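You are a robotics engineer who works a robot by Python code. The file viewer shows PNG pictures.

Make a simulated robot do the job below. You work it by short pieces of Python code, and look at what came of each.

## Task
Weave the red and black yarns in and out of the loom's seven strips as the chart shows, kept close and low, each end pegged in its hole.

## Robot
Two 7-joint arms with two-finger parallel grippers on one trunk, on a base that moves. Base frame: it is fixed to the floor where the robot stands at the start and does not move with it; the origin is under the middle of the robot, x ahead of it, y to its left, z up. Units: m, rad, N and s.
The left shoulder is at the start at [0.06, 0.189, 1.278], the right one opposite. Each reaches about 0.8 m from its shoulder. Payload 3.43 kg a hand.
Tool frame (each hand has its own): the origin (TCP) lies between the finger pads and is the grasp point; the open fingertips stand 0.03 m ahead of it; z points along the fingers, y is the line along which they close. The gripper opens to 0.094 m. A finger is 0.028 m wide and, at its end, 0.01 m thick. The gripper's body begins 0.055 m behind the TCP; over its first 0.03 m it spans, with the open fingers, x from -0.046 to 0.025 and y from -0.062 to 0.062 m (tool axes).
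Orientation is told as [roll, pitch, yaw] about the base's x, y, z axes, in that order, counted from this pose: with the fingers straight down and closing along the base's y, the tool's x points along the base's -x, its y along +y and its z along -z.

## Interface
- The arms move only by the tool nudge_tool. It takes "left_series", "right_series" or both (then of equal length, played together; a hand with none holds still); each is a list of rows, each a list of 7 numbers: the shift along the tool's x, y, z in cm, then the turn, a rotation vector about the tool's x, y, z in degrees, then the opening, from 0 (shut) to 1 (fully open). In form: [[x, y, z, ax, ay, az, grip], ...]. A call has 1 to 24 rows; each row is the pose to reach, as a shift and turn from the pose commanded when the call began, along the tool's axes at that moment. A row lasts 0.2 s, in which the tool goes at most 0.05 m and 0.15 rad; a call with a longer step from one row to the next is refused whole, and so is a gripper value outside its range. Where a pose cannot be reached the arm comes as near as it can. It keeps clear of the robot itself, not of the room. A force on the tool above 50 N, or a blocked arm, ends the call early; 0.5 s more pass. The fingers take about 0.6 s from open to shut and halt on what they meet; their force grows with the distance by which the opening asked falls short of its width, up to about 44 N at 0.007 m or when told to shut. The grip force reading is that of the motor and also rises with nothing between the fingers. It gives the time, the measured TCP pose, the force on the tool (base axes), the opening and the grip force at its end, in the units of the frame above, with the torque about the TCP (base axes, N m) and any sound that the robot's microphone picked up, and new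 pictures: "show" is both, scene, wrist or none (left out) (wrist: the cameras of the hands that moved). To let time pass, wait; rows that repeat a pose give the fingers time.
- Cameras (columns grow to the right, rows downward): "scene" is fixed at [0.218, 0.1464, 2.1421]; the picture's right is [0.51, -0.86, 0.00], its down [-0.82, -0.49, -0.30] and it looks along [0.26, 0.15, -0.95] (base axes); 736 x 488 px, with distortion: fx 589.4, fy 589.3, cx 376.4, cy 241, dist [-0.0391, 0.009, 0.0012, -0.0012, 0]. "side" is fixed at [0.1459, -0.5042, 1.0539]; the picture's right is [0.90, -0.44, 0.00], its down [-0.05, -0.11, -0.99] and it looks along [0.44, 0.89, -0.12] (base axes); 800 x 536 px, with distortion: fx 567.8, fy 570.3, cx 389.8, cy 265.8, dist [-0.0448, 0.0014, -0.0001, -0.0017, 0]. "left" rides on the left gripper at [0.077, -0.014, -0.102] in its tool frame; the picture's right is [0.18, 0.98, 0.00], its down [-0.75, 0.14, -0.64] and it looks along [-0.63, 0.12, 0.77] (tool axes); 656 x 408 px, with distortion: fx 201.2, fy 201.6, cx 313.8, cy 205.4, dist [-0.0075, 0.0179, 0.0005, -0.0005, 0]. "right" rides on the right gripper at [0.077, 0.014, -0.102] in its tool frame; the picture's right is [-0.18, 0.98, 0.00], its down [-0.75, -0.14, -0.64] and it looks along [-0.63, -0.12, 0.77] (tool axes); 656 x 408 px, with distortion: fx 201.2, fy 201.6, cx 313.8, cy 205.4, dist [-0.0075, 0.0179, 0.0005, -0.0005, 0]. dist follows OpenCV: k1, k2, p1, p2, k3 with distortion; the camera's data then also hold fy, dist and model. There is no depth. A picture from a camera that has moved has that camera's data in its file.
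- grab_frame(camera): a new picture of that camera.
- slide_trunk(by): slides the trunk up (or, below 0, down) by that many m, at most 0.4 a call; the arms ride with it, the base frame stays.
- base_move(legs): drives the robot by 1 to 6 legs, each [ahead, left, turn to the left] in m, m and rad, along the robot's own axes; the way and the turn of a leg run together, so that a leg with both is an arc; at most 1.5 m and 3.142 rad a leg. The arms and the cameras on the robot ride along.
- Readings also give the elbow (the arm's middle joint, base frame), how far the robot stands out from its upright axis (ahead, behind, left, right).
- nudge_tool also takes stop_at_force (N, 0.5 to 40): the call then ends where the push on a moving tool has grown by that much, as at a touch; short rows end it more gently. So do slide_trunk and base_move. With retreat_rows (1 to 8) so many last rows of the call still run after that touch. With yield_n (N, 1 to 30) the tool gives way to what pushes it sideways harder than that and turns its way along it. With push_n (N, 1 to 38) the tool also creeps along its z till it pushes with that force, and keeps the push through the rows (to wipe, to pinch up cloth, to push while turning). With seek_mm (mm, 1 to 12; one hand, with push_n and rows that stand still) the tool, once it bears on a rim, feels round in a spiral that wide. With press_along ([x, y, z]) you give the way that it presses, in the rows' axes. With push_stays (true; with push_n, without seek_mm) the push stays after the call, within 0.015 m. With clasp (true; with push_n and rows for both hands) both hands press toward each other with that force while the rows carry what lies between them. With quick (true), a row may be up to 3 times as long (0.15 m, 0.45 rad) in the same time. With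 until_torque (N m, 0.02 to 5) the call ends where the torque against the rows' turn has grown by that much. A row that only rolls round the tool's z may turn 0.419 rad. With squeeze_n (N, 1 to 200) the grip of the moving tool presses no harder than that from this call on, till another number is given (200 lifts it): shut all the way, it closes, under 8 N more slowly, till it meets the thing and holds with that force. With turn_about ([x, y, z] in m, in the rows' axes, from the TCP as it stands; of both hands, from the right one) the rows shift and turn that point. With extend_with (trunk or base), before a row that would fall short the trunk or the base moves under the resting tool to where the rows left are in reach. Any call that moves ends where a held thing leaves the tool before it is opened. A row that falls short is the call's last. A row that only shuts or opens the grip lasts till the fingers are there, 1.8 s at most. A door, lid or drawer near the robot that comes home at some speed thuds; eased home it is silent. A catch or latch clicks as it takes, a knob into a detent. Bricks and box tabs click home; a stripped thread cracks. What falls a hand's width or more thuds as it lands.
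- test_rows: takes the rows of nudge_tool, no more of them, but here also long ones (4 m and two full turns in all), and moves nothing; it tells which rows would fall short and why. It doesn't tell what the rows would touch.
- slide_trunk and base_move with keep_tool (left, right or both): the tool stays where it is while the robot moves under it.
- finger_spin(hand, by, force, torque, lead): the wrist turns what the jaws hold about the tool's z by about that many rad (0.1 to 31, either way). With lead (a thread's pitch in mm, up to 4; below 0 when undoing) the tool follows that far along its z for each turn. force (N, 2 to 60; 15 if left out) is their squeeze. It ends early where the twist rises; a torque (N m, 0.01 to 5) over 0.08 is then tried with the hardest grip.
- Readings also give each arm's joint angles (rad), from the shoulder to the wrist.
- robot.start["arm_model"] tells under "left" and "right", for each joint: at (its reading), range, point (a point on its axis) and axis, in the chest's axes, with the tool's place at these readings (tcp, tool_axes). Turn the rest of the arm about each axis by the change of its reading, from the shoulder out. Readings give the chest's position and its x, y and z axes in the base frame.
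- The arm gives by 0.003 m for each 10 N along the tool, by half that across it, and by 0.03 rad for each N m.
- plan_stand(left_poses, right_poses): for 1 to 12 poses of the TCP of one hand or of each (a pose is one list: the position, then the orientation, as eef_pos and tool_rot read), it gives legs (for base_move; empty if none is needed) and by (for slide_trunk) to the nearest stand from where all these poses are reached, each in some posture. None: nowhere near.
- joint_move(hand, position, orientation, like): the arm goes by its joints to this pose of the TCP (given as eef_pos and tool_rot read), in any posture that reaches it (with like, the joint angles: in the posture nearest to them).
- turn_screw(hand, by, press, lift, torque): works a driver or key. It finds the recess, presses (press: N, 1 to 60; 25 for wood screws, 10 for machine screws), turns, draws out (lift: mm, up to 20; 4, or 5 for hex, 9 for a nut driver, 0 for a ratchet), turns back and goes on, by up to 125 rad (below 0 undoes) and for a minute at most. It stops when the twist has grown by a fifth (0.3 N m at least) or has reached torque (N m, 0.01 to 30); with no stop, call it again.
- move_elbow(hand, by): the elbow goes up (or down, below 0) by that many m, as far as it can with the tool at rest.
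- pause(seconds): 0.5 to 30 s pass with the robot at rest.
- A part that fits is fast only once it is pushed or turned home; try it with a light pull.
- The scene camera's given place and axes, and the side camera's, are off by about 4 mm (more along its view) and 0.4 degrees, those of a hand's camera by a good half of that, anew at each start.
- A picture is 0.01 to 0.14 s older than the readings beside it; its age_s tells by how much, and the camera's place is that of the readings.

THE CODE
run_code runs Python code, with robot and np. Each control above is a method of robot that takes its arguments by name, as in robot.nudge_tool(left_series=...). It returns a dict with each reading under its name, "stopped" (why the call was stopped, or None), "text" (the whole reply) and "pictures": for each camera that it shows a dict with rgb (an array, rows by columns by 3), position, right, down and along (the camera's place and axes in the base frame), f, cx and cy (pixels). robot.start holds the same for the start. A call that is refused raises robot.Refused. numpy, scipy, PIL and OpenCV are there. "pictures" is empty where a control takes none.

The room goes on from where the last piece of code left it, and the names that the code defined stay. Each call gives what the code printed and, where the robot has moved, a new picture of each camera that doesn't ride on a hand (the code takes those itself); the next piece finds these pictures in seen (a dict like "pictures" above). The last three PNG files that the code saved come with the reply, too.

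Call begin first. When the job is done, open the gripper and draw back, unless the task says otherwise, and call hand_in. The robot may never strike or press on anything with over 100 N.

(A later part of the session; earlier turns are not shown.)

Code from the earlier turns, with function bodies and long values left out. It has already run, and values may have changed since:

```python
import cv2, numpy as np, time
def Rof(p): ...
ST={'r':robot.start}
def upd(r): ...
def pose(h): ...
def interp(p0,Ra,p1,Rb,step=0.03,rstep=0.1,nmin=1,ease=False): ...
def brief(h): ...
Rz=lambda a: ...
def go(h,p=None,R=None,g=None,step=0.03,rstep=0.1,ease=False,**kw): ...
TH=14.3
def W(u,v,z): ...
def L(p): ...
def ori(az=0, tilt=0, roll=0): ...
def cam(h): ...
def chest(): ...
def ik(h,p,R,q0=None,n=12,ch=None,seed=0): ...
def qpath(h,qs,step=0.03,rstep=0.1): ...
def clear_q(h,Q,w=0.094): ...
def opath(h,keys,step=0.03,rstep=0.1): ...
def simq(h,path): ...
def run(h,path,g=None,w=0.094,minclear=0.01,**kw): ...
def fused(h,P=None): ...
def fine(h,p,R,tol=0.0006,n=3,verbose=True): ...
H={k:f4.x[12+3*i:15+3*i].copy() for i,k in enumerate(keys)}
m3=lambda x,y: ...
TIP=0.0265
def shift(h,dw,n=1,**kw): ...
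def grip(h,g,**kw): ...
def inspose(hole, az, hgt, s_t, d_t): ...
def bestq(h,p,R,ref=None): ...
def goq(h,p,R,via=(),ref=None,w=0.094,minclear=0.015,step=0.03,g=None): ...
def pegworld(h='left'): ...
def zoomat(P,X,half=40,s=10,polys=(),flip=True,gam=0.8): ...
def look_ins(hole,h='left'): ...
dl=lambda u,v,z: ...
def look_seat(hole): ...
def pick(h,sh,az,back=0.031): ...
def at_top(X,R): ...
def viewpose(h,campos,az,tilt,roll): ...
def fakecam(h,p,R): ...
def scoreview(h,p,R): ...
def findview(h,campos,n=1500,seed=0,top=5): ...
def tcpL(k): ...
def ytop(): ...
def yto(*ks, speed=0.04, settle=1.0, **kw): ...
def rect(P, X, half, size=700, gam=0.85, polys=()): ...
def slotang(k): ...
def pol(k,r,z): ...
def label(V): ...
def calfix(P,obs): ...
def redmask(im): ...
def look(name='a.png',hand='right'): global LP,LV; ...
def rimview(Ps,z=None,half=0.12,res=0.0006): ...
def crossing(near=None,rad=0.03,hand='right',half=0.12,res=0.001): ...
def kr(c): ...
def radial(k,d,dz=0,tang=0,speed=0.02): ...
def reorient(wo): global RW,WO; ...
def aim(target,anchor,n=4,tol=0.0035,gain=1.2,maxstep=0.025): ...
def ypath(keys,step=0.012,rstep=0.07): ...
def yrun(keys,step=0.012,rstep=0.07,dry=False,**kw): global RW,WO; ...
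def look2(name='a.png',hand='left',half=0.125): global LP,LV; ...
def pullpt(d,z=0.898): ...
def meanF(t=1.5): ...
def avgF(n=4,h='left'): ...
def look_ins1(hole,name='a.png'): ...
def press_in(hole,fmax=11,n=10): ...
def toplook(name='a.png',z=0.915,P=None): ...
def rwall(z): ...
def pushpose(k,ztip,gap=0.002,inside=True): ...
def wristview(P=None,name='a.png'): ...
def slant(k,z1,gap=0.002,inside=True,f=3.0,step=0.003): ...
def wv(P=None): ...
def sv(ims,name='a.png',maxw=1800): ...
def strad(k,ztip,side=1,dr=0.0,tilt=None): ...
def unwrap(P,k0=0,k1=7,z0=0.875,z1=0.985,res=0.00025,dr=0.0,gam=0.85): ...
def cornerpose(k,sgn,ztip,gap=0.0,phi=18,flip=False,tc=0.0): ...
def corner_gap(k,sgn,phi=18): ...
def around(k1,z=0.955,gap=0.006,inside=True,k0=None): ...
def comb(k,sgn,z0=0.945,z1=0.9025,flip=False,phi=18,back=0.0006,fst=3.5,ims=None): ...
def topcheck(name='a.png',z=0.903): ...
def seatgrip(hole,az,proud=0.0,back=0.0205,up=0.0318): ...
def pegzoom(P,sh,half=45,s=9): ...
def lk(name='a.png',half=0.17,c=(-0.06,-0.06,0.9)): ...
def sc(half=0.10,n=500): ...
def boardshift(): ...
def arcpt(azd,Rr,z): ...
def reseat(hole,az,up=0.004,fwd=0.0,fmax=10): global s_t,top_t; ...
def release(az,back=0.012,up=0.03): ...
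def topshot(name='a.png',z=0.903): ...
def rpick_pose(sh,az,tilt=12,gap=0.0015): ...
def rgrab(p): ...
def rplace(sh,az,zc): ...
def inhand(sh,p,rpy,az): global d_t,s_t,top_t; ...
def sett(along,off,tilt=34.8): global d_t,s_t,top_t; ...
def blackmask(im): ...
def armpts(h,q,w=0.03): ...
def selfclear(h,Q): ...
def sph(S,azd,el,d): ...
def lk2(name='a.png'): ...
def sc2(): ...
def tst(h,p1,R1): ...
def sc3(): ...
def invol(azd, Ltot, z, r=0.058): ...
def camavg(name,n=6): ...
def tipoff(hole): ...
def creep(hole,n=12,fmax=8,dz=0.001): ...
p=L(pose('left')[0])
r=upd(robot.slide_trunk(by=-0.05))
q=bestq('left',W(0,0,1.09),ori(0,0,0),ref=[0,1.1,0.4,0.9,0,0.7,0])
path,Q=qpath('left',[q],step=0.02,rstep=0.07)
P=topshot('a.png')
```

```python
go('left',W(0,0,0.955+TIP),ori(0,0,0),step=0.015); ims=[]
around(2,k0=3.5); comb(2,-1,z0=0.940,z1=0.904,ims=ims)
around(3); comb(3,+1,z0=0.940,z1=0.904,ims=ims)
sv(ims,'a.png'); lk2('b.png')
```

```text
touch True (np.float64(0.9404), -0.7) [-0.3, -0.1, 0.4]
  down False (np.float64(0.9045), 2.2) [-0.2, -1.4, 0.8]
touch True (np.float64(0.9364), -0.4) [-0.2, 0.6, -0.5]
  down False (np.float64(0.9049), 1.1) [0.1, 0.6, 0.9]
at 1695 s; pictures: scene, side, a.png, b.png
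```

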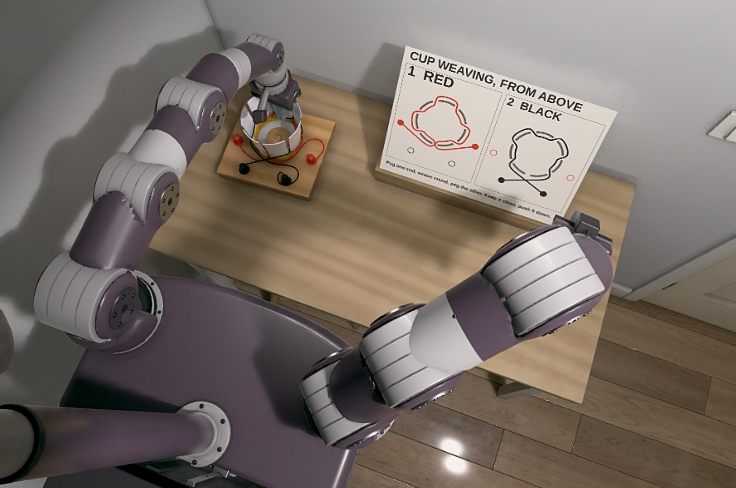

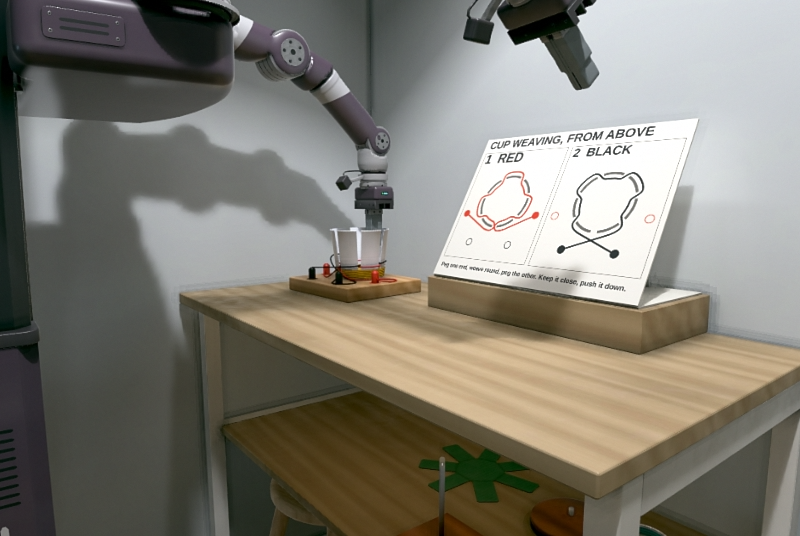

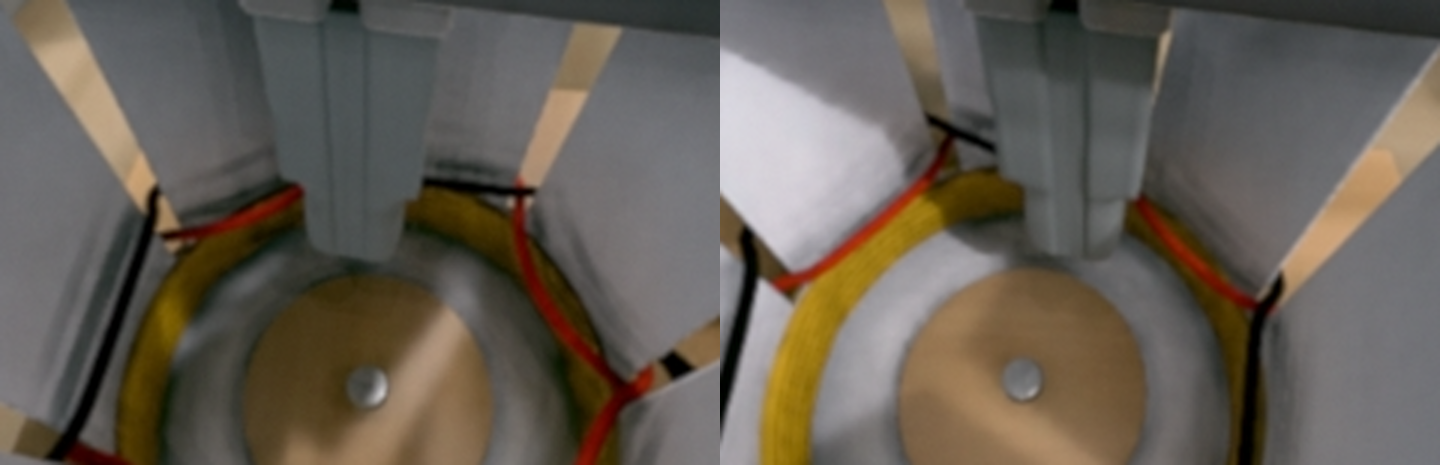

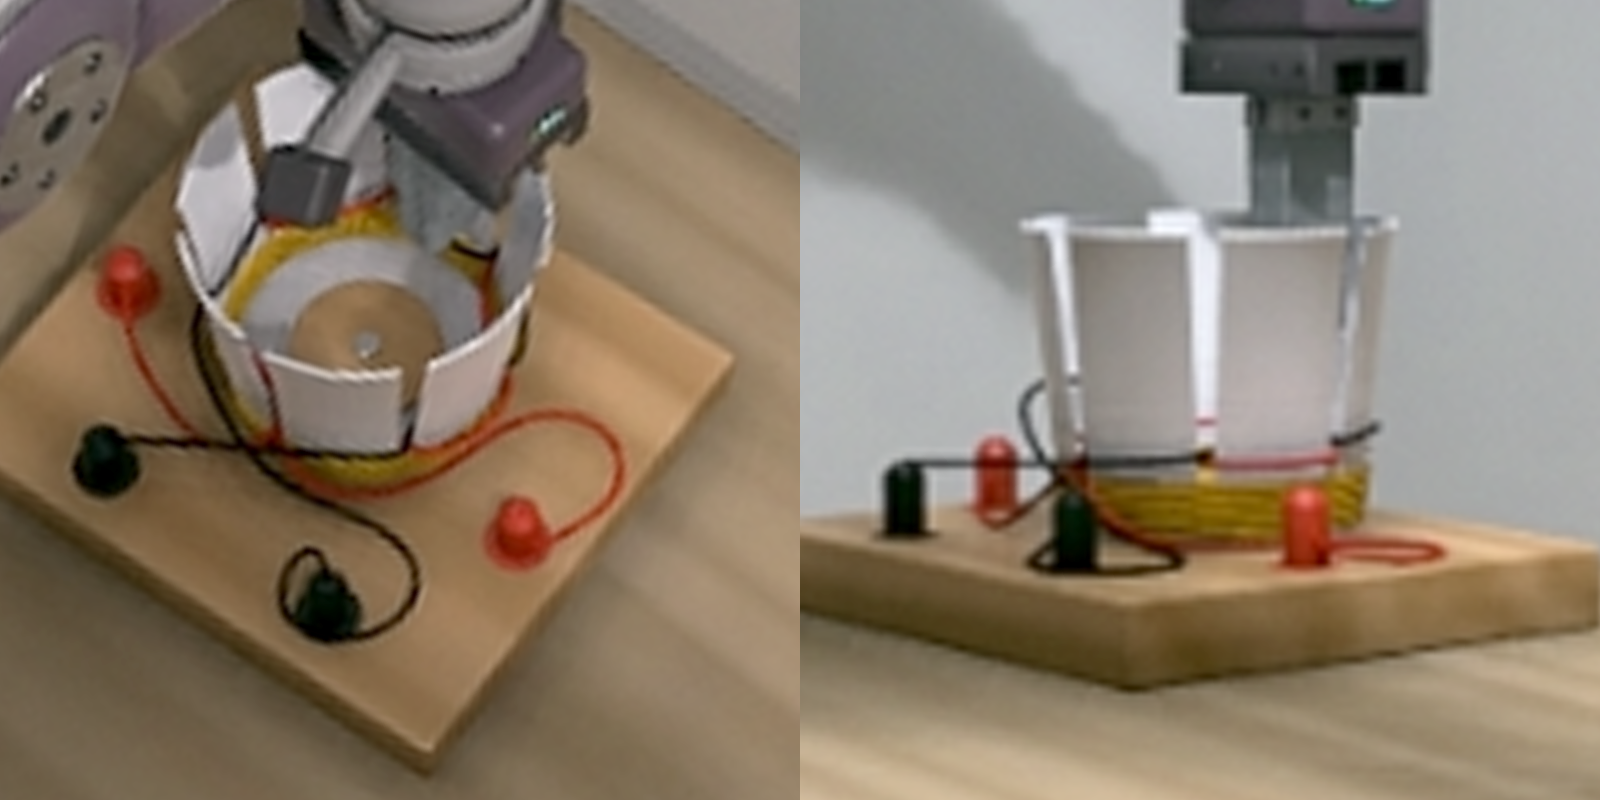

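```python
ims=[]
around(4); comb(4,-1,z0=0.944,z1=0.904,ims=ims)
around(5); comb(5,+1,z0=0.948,z1=0.904,ims=ims)
sv(ims,'a.png'); lk2('b.png'); brief('left')
```

```text
touch True (np.float64(0.9438), -0.6) [-0.8, -0.1, 0.4]
  down False (np.float64(0.9055), -1.0) [0.2, 0.4, -0.6]
touch True (np.float64(0.9465), -1.6) [-0.5, -0.7, 0.2]
  down True (np.float64(0.9458), -0.3) [0.2, -0.1, 0.0]
  down False (np.float64(0.9035), 0.3) [-0.4, 0.6, 0.4]
left t 1726.0 pos [0.6478 0.7189 0.9751] rot [-0.003  0.001  1.908] F [0.0, -0.2, -0.7] w 0.0001 gf 3.5 q [0.113, 1.361, 0.188, 0.913, 0.002, 0.677, 1.607] stop None
at 1726 s; pictures: scene, side, a.png, b.png
```

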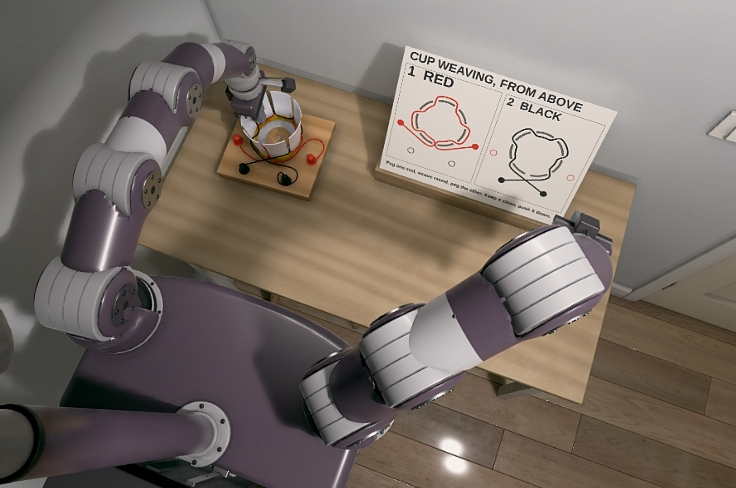

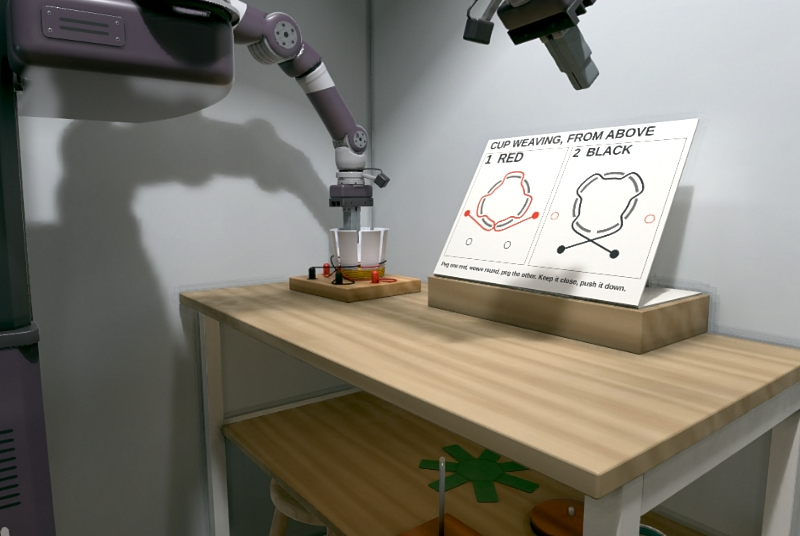

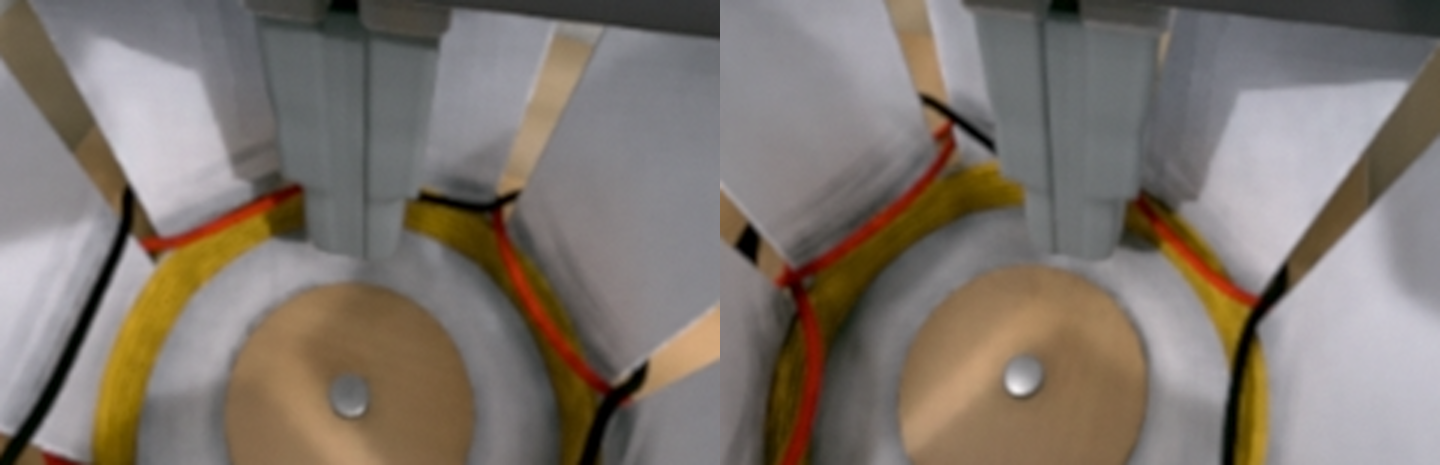

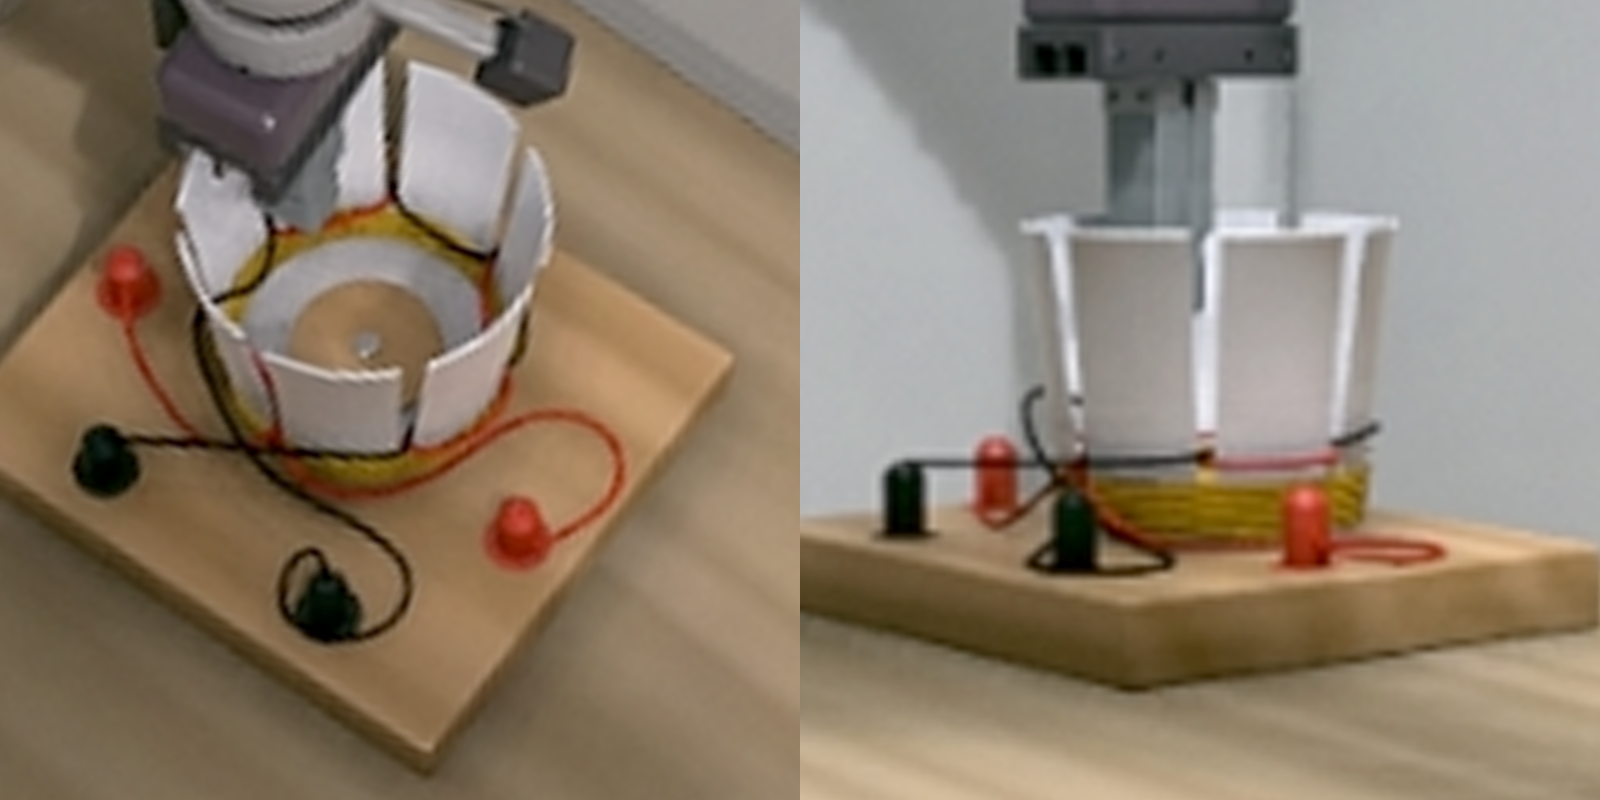

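```python
ims=[]
go('left',*cornerpose(6,-1,0.951,0.008),step=0.01)
comb(6,-1,z0=0.946,z1=0.904,ims=ims)
go('left',W(0,0,0.96+TIP),ori(90,0,0),step=0.015); go('left',W(0,0,0.97+TIP),ori(0,0,0),step=0.015)
P=topcheck('a.png'); u=unwrap(P); sv(np.vstack([u,np.pad(ims[0],((0,0),(0,u.shape[1]-ims[0].shape[1]),(0,0)))]),'b.png')
```

```text
touch True (np.float64(0.9484), -1.5) [0.5, 0.9, -0.7]
  down False (np.float64(0.9049), 0.3) [-0.3, -0.3, 0.7]
at 1746 s; pictures: scene, side, a.png, b.png
```

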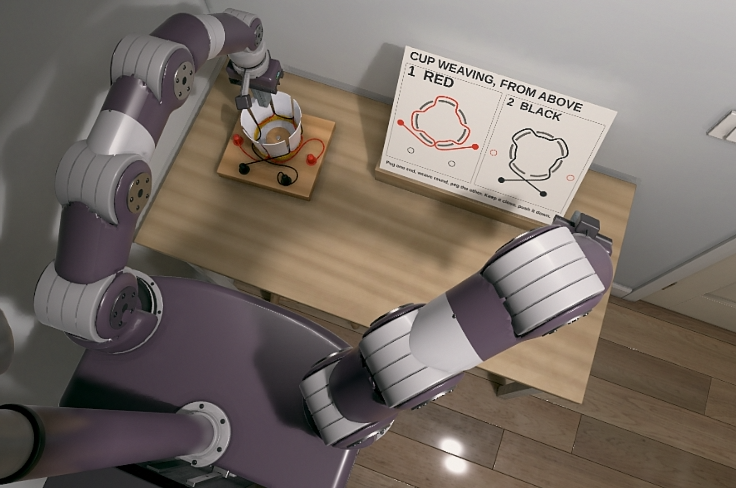

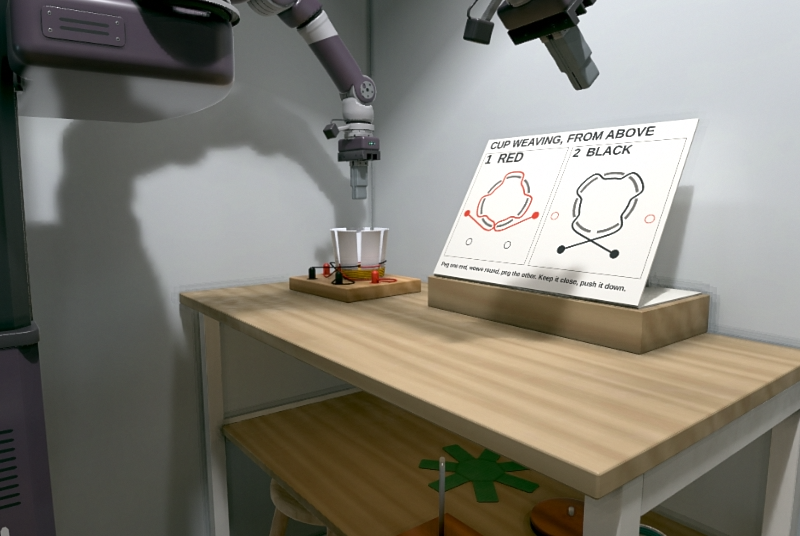

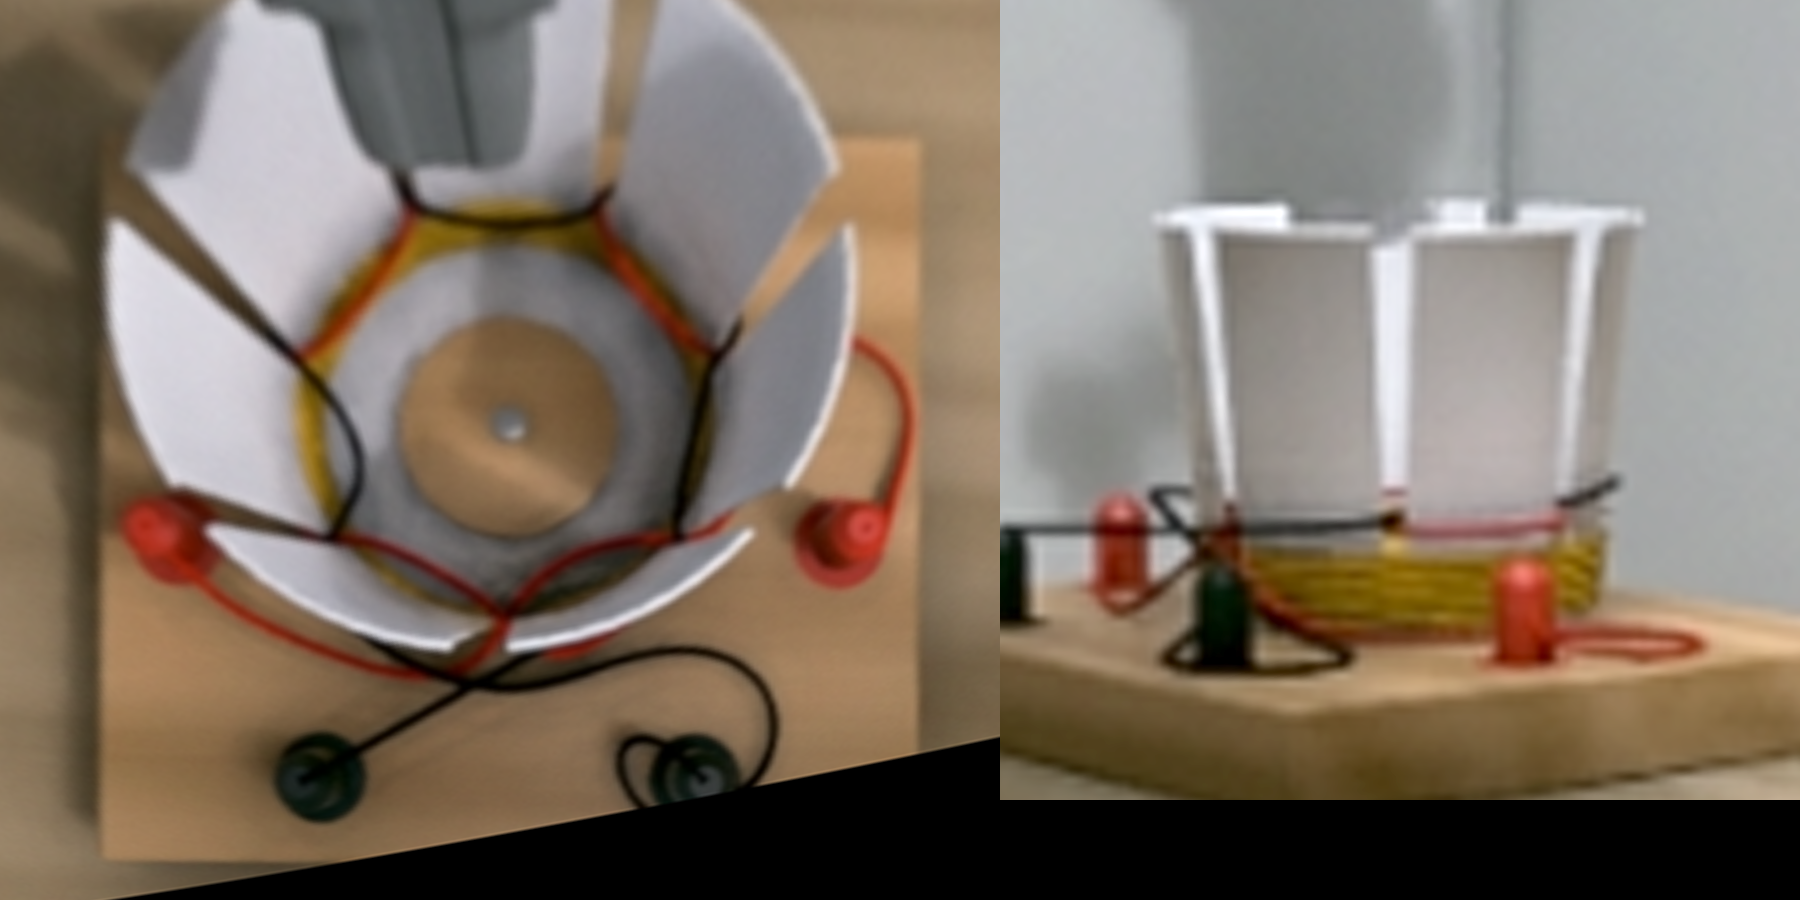

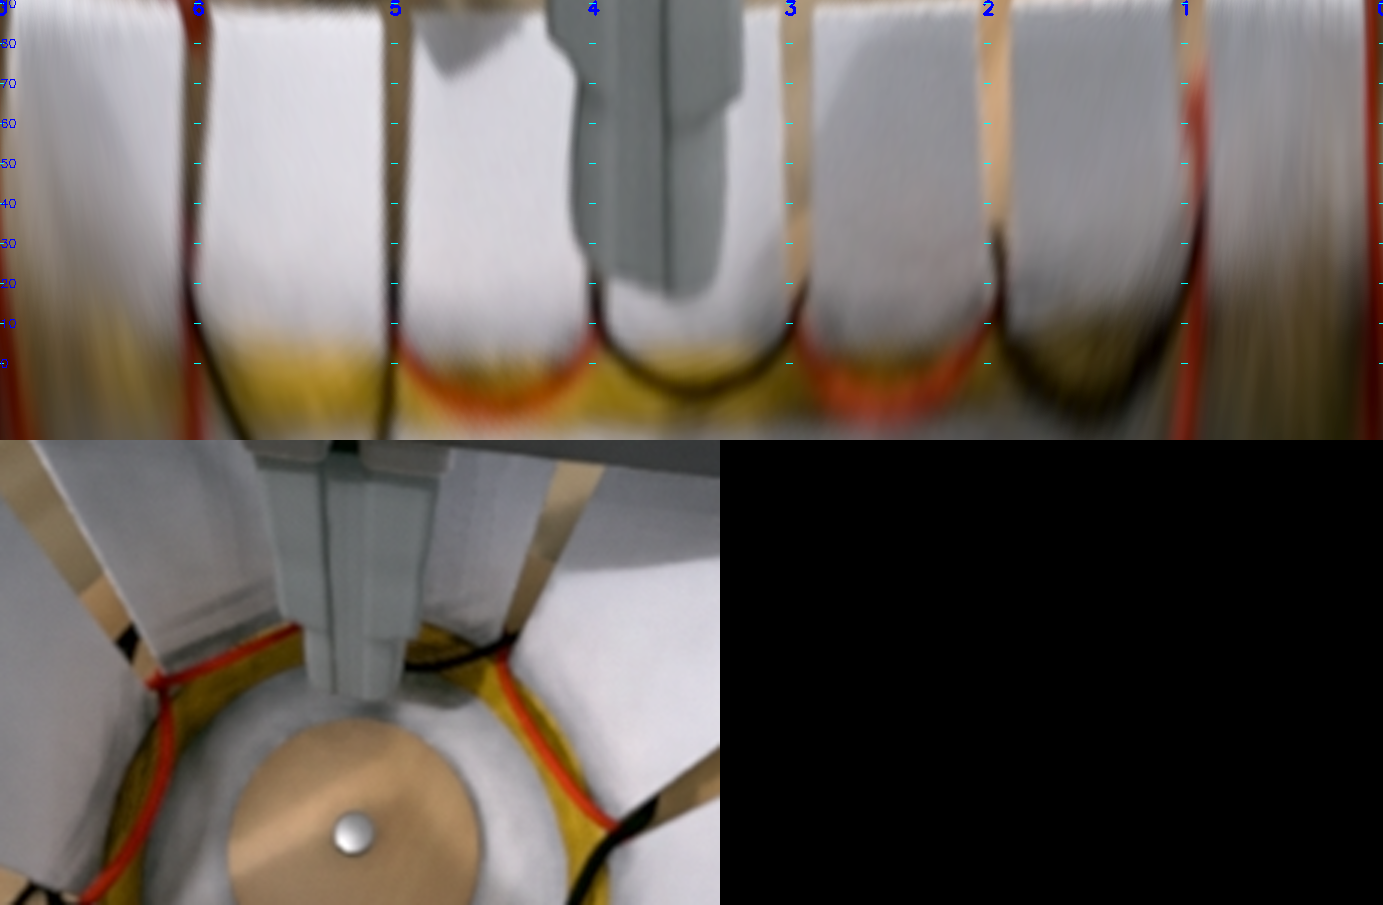

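```python
az=48
go('left',W(0,0,1.09),ori(0,0,0),step=0.015)
pg,Rg=seatgrip(H['bR'],az,0.0,up=0.0365); print(L(pg))
pa=pg+np.array([0,0,0.19])
q=bestq('left',pa,Rg,ref=[-0.4,0.7,0.4,1.9,1.2,-0.5,0]); path,Q=qpath('left',[q],step=0.02,rstep=0.07); print(np.round(q,2),clear_q('left',Q[::3],0.035),len(path)); print(np.round([L(a) for a,b in path],3))
a=np.radians(az+TH); pb=pg+np.array([-0.012*np.cos(a),-0.012*np.sin(a),0.04])
Q2=[];qq=q
for p_,R_ in interp(pa,Rg,pb,Rg,0.02,0.1)+interp(pb,Rg,pg,Rg,0.01,0.1):
    qq=ik('left',p_,R_,q0=qq)[0]; Q2.append(qq)
print(np.round(Q2[::3],2),clear_q('left',Q2,0.035))
```

```text
[-0.1102 -0.0672  0.9071]
[-0.4   0.73  0.4   1.78  1.65 -0.58 -0.41] {'wallL': 0.16, 'wallB': 0.148, 'table': 0.211, 'cup': 0.075, 'board': 0.184, 'chart': 0.104} 22
[[-0.001 -0.016  1.089]
 [ 0.001 -0.035  1.088]
 [ 0.002 -0.053  1.087]
 [ 0.003 -0.072  1.087]
 [ 0.004 -0.088  1.087]
 [ 0.004 -0.102  1.088]
 [ 0.004 -0.113  1.088]
 [ 0.003 -0.121  1.089]
 [ 0.    -0.127  1.089]
 [-0.003 -0.13   1.089]
 [-0.008 -0.131  1.089]
 [-0.014 -0.129  1.089]
 [-0.021 -0.126  1.089]
 [-0.029 -0.121  1.089]
 [-0.038 -0.115  1.089]
 [-0.048 -0.108  1.089]
 [-0.06  -0.1    1.09 ]
 [-0.07  -0.093  1.091]
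 [-0.082 -0.085  1.092]
 [-0.094 -0.077  1.094]
 [-0.107 -0.069  1.096]
 [-0.11  -0.067  1.097]]
[[-0.41  0.79  0.4   1.75  1.6  -0.58 -0.35]
 [-0.42  0.97  0.4   1.66  1.49 -0.59 -0.2 ]
 [-0.43  1.15  0.4   1.52  1.44 -0.59 -0.12]
 [-0.42  1.26  0.4   1.42  1.42 -0.59 -0.11]
 [-0.4   1.34  0.4   1.32  1.42 -0.59 -0.13]] {'wallL': 0.179, 'wallB': 0.253, 'table': 0.035, 'cup': 0.041, 'board': 0.008, 'chart': 0.128}
at 1747 s; pictures: scene, side
```

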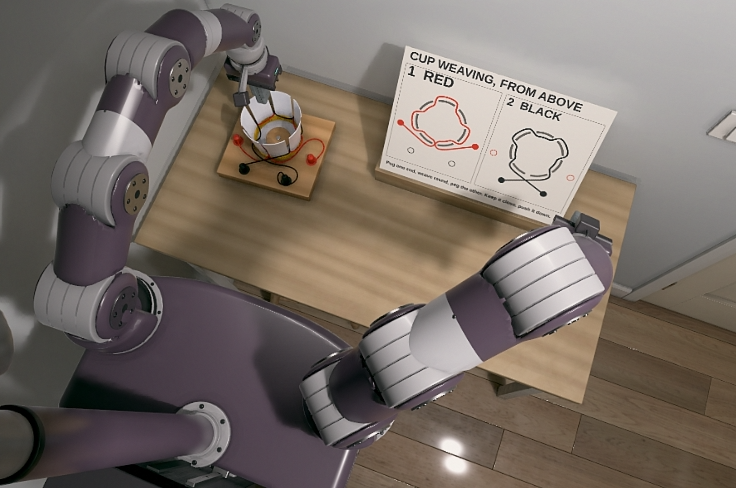

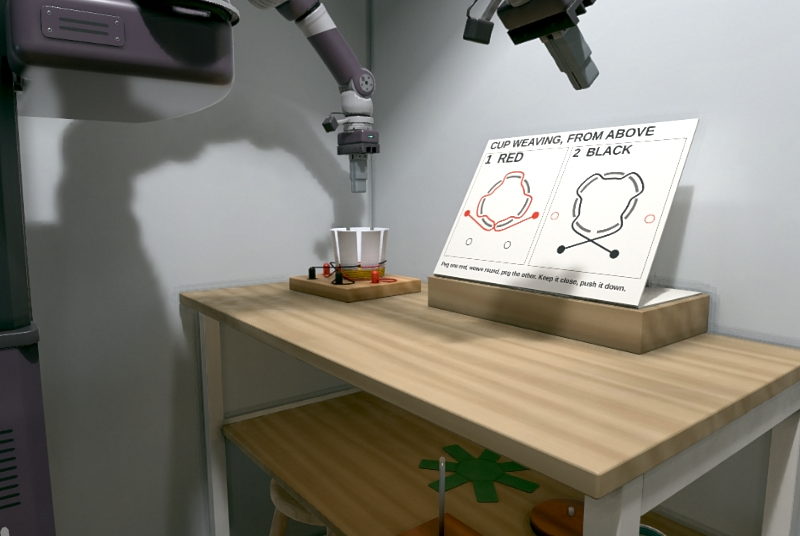

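```python
run('left',path,w=0.035); brief('left'); grip('left',0.36,squeeze_n=200)
go('left',pb,Rg,step=0.02); fine('left',pb,Rg,n=1); P1=cam('left')
sv([pegzoom(P1,H['bR']),rect(P1,H['bR']+[0,0,0.01],0.13,800)['rgb']],'a.png'); brief('left')
```

```text
left t 1751.9 pos [0.5674 0.5935 1.0955] rot [ 0.009 -0.601  1.077] F [0.5, 0.2, -0.4] w 0.0001 gf 3.5 q [-0.4, 0.963, -0.031, 2.023, 1.592, -0.579, -0.347] stop None
  err mm [1.6 0.3 1.4] deg [-0.15 -0.25 -0.04]
  err mm [ 0.9 -1.   0.6] deg [-0.17 -0.26  0.04]
left t 1756.2 pos [0.5572 0.581  0.9464] rot [-0.001 -0.601  1.087] F [-0.6, -0.7, 0.3] w 0.0339 gf 0.0 q [-0.438, 1.356, 0.087, 1.684, 1.353, -0.599, -0.016] stop None
at 1756 s; pictures: scene, side, a.png
```

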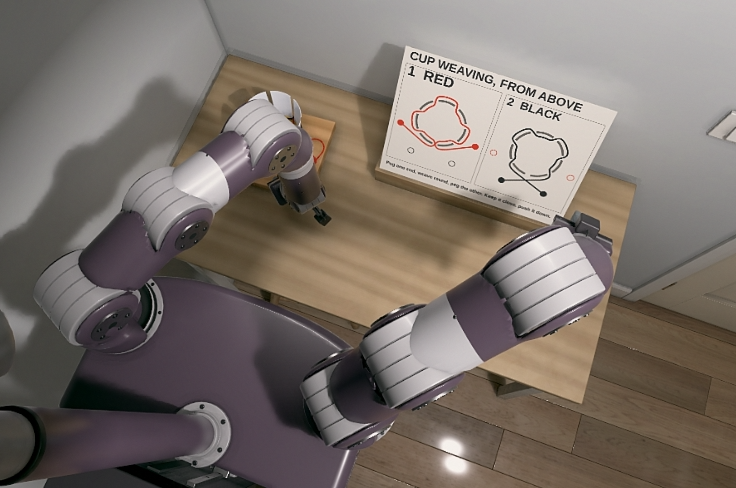

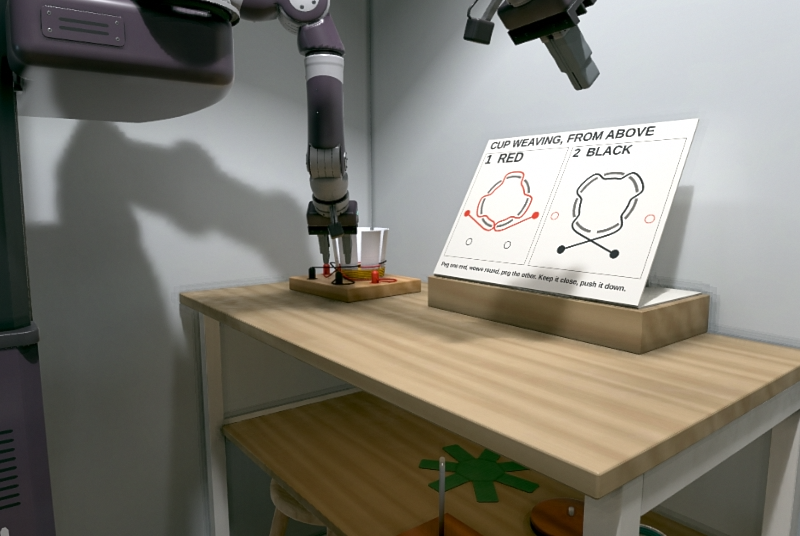

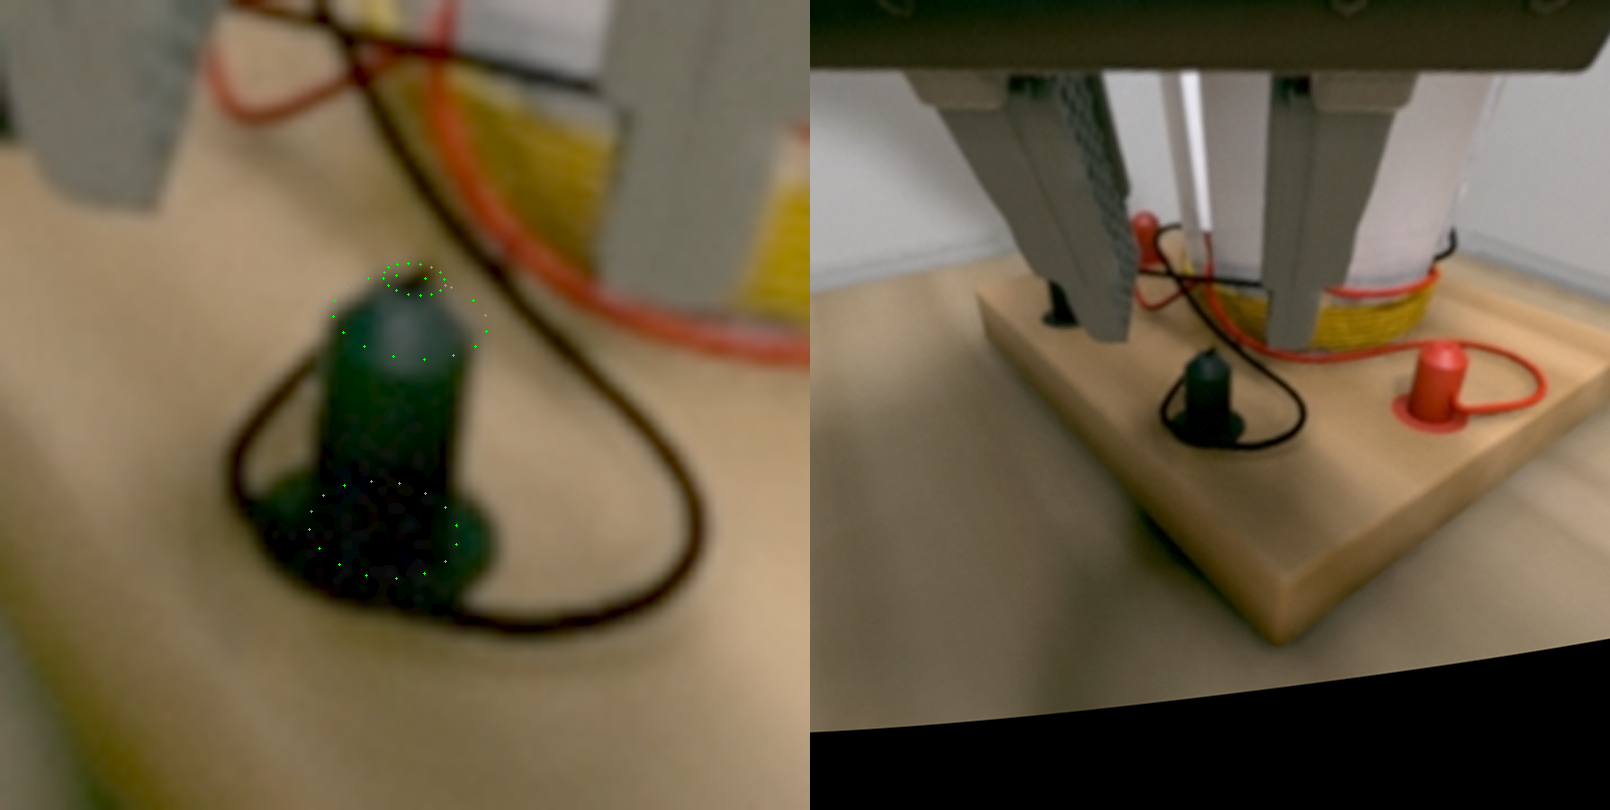

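```python
r=go('left',pg,Rg,step=0.004,stop_at_force=3); print(r['stopped']); fine('left',pg,Rg,n=2,tol=0.0008); P1=cam('left')
sv([pegzoom(P1,H['bR']),rect(P1,H['bR']+[0,0,0.01],0.13,800)['rgb']],'a.png'); brief('left')
```

```text
None
  err mm [ 0.3  0.6 -0.9] deg [ 0.19  0.11 -0.31]
  err mm [-0.9  1.1 -0.4] deg [0.01 0.33 0.46]
  err mm [1.4 0.1 1. ] deg [-0.12 -0.07 -0.18]
left t 1761.4 pos [0.562  0.5896 0.9056] rot [ 0.    -0.605  1.083] F [-0.8, -0.4, 0.1] w 0.0339 gf 0.1 q [-0.408, 1.491, 0.079, 1.543, 1.353, -0.597, -0.051] stop None
at 1761 s; pictures: scene, side, a.png
```

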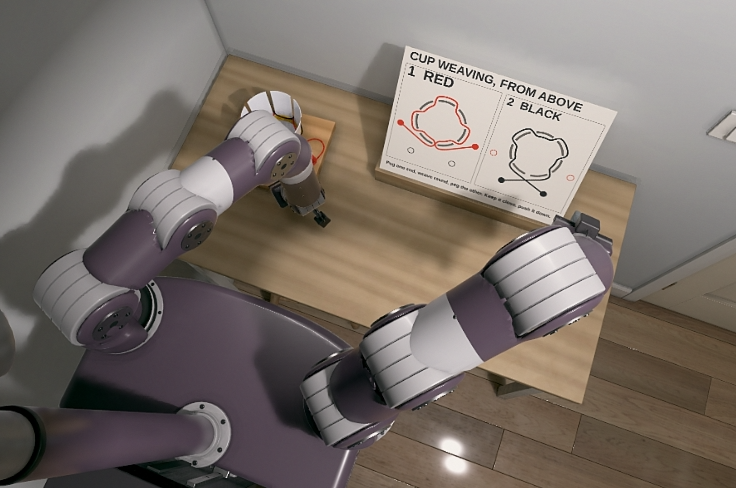

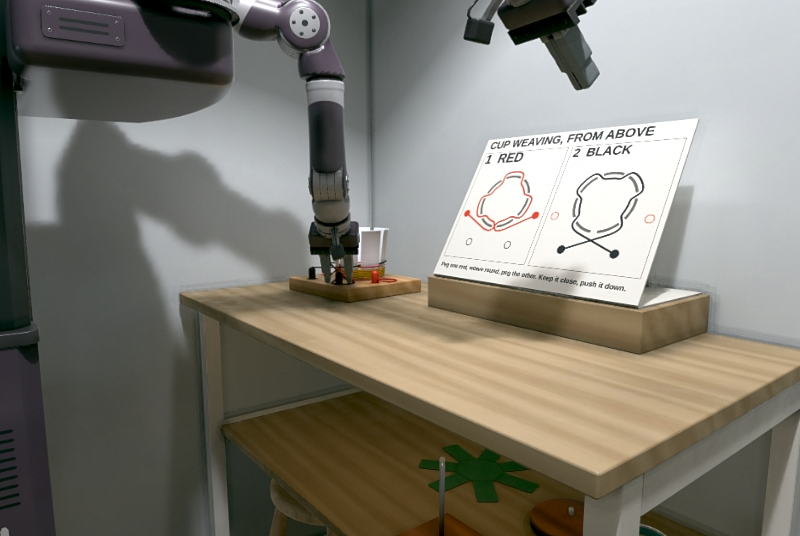

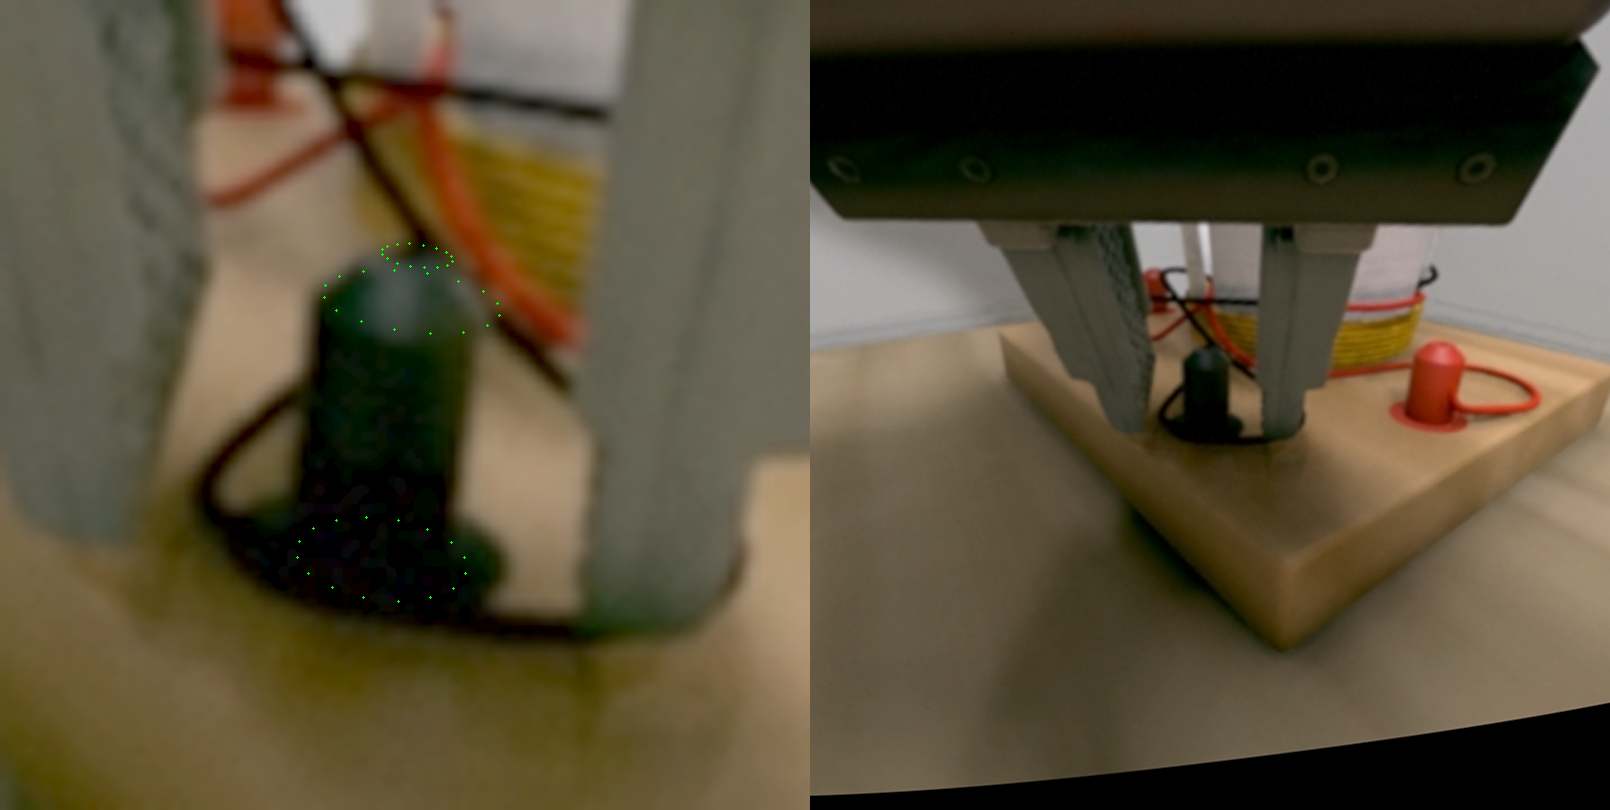

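```python
a=np.radians(az+90+TH); shift('left',[0.0007*np.cos(a),0.0007*np.sin(a),0.0005]); grip('left',0.0); upd(robot.pause(seconds=0.7)); F=avgF(2); print('w',ST['r']['left_grip_width'],F)
p1,R1=fused('left'); s_t=R1.T@(H['bR']-p1); print(s_t); s_t[1]=-0.0006; d_t=R1.T@np.array([0,0,-1.]); d_t[1]=0; d_t/=np.linalg.norm(d_t); top_t=s_t-0.028*d_t; print(s_t,d_t)
for i in range(7):
    r=shift('left',np.array([0.0001*F[0],0.0001*F[1],0.003]),n=3,stop_at_force=9); F=avgF(1); print(np.round(Rz(-TH)@F,1),tipoff(H['bR']),bool(r['stopped']))
    if F[2]<-9: break
P=look_ins1(H['bR'],'a.png')
```

```text
w 0.0139 [-1.   0.4 -0.2]
[ 0.004  -0.0019  0.0426]
[ 0.004  -0.0006  0.0426] [0.5677 0.     0.8232]
[-0.8  0.5 -4.8] [ -0.9   0.6 -11.1] False
[ 0.9  1.5 -1.1] [-1.2  0.5 -5.7] False
[-2.2  0.6  0.8] [-1.4  0.8 -3. ] False
[ 0.   0.2 -0.5] [-0.8  1.7 -0.7] False
[0.1 0.4 0.3] [-1.  -0.7  1.9] False
[-0.8 -0.2 -0.2] [-0.8  1.1  4.8] False
[-0.3  0.5  0.3] [-0.9 -0.3  7.4] False
tip-hole [-0.8888 -0.3374  7.4481] hole px [316.5953 139.0377] (275, 115)
at 1775 s; pictures: scene, side, a.png
```

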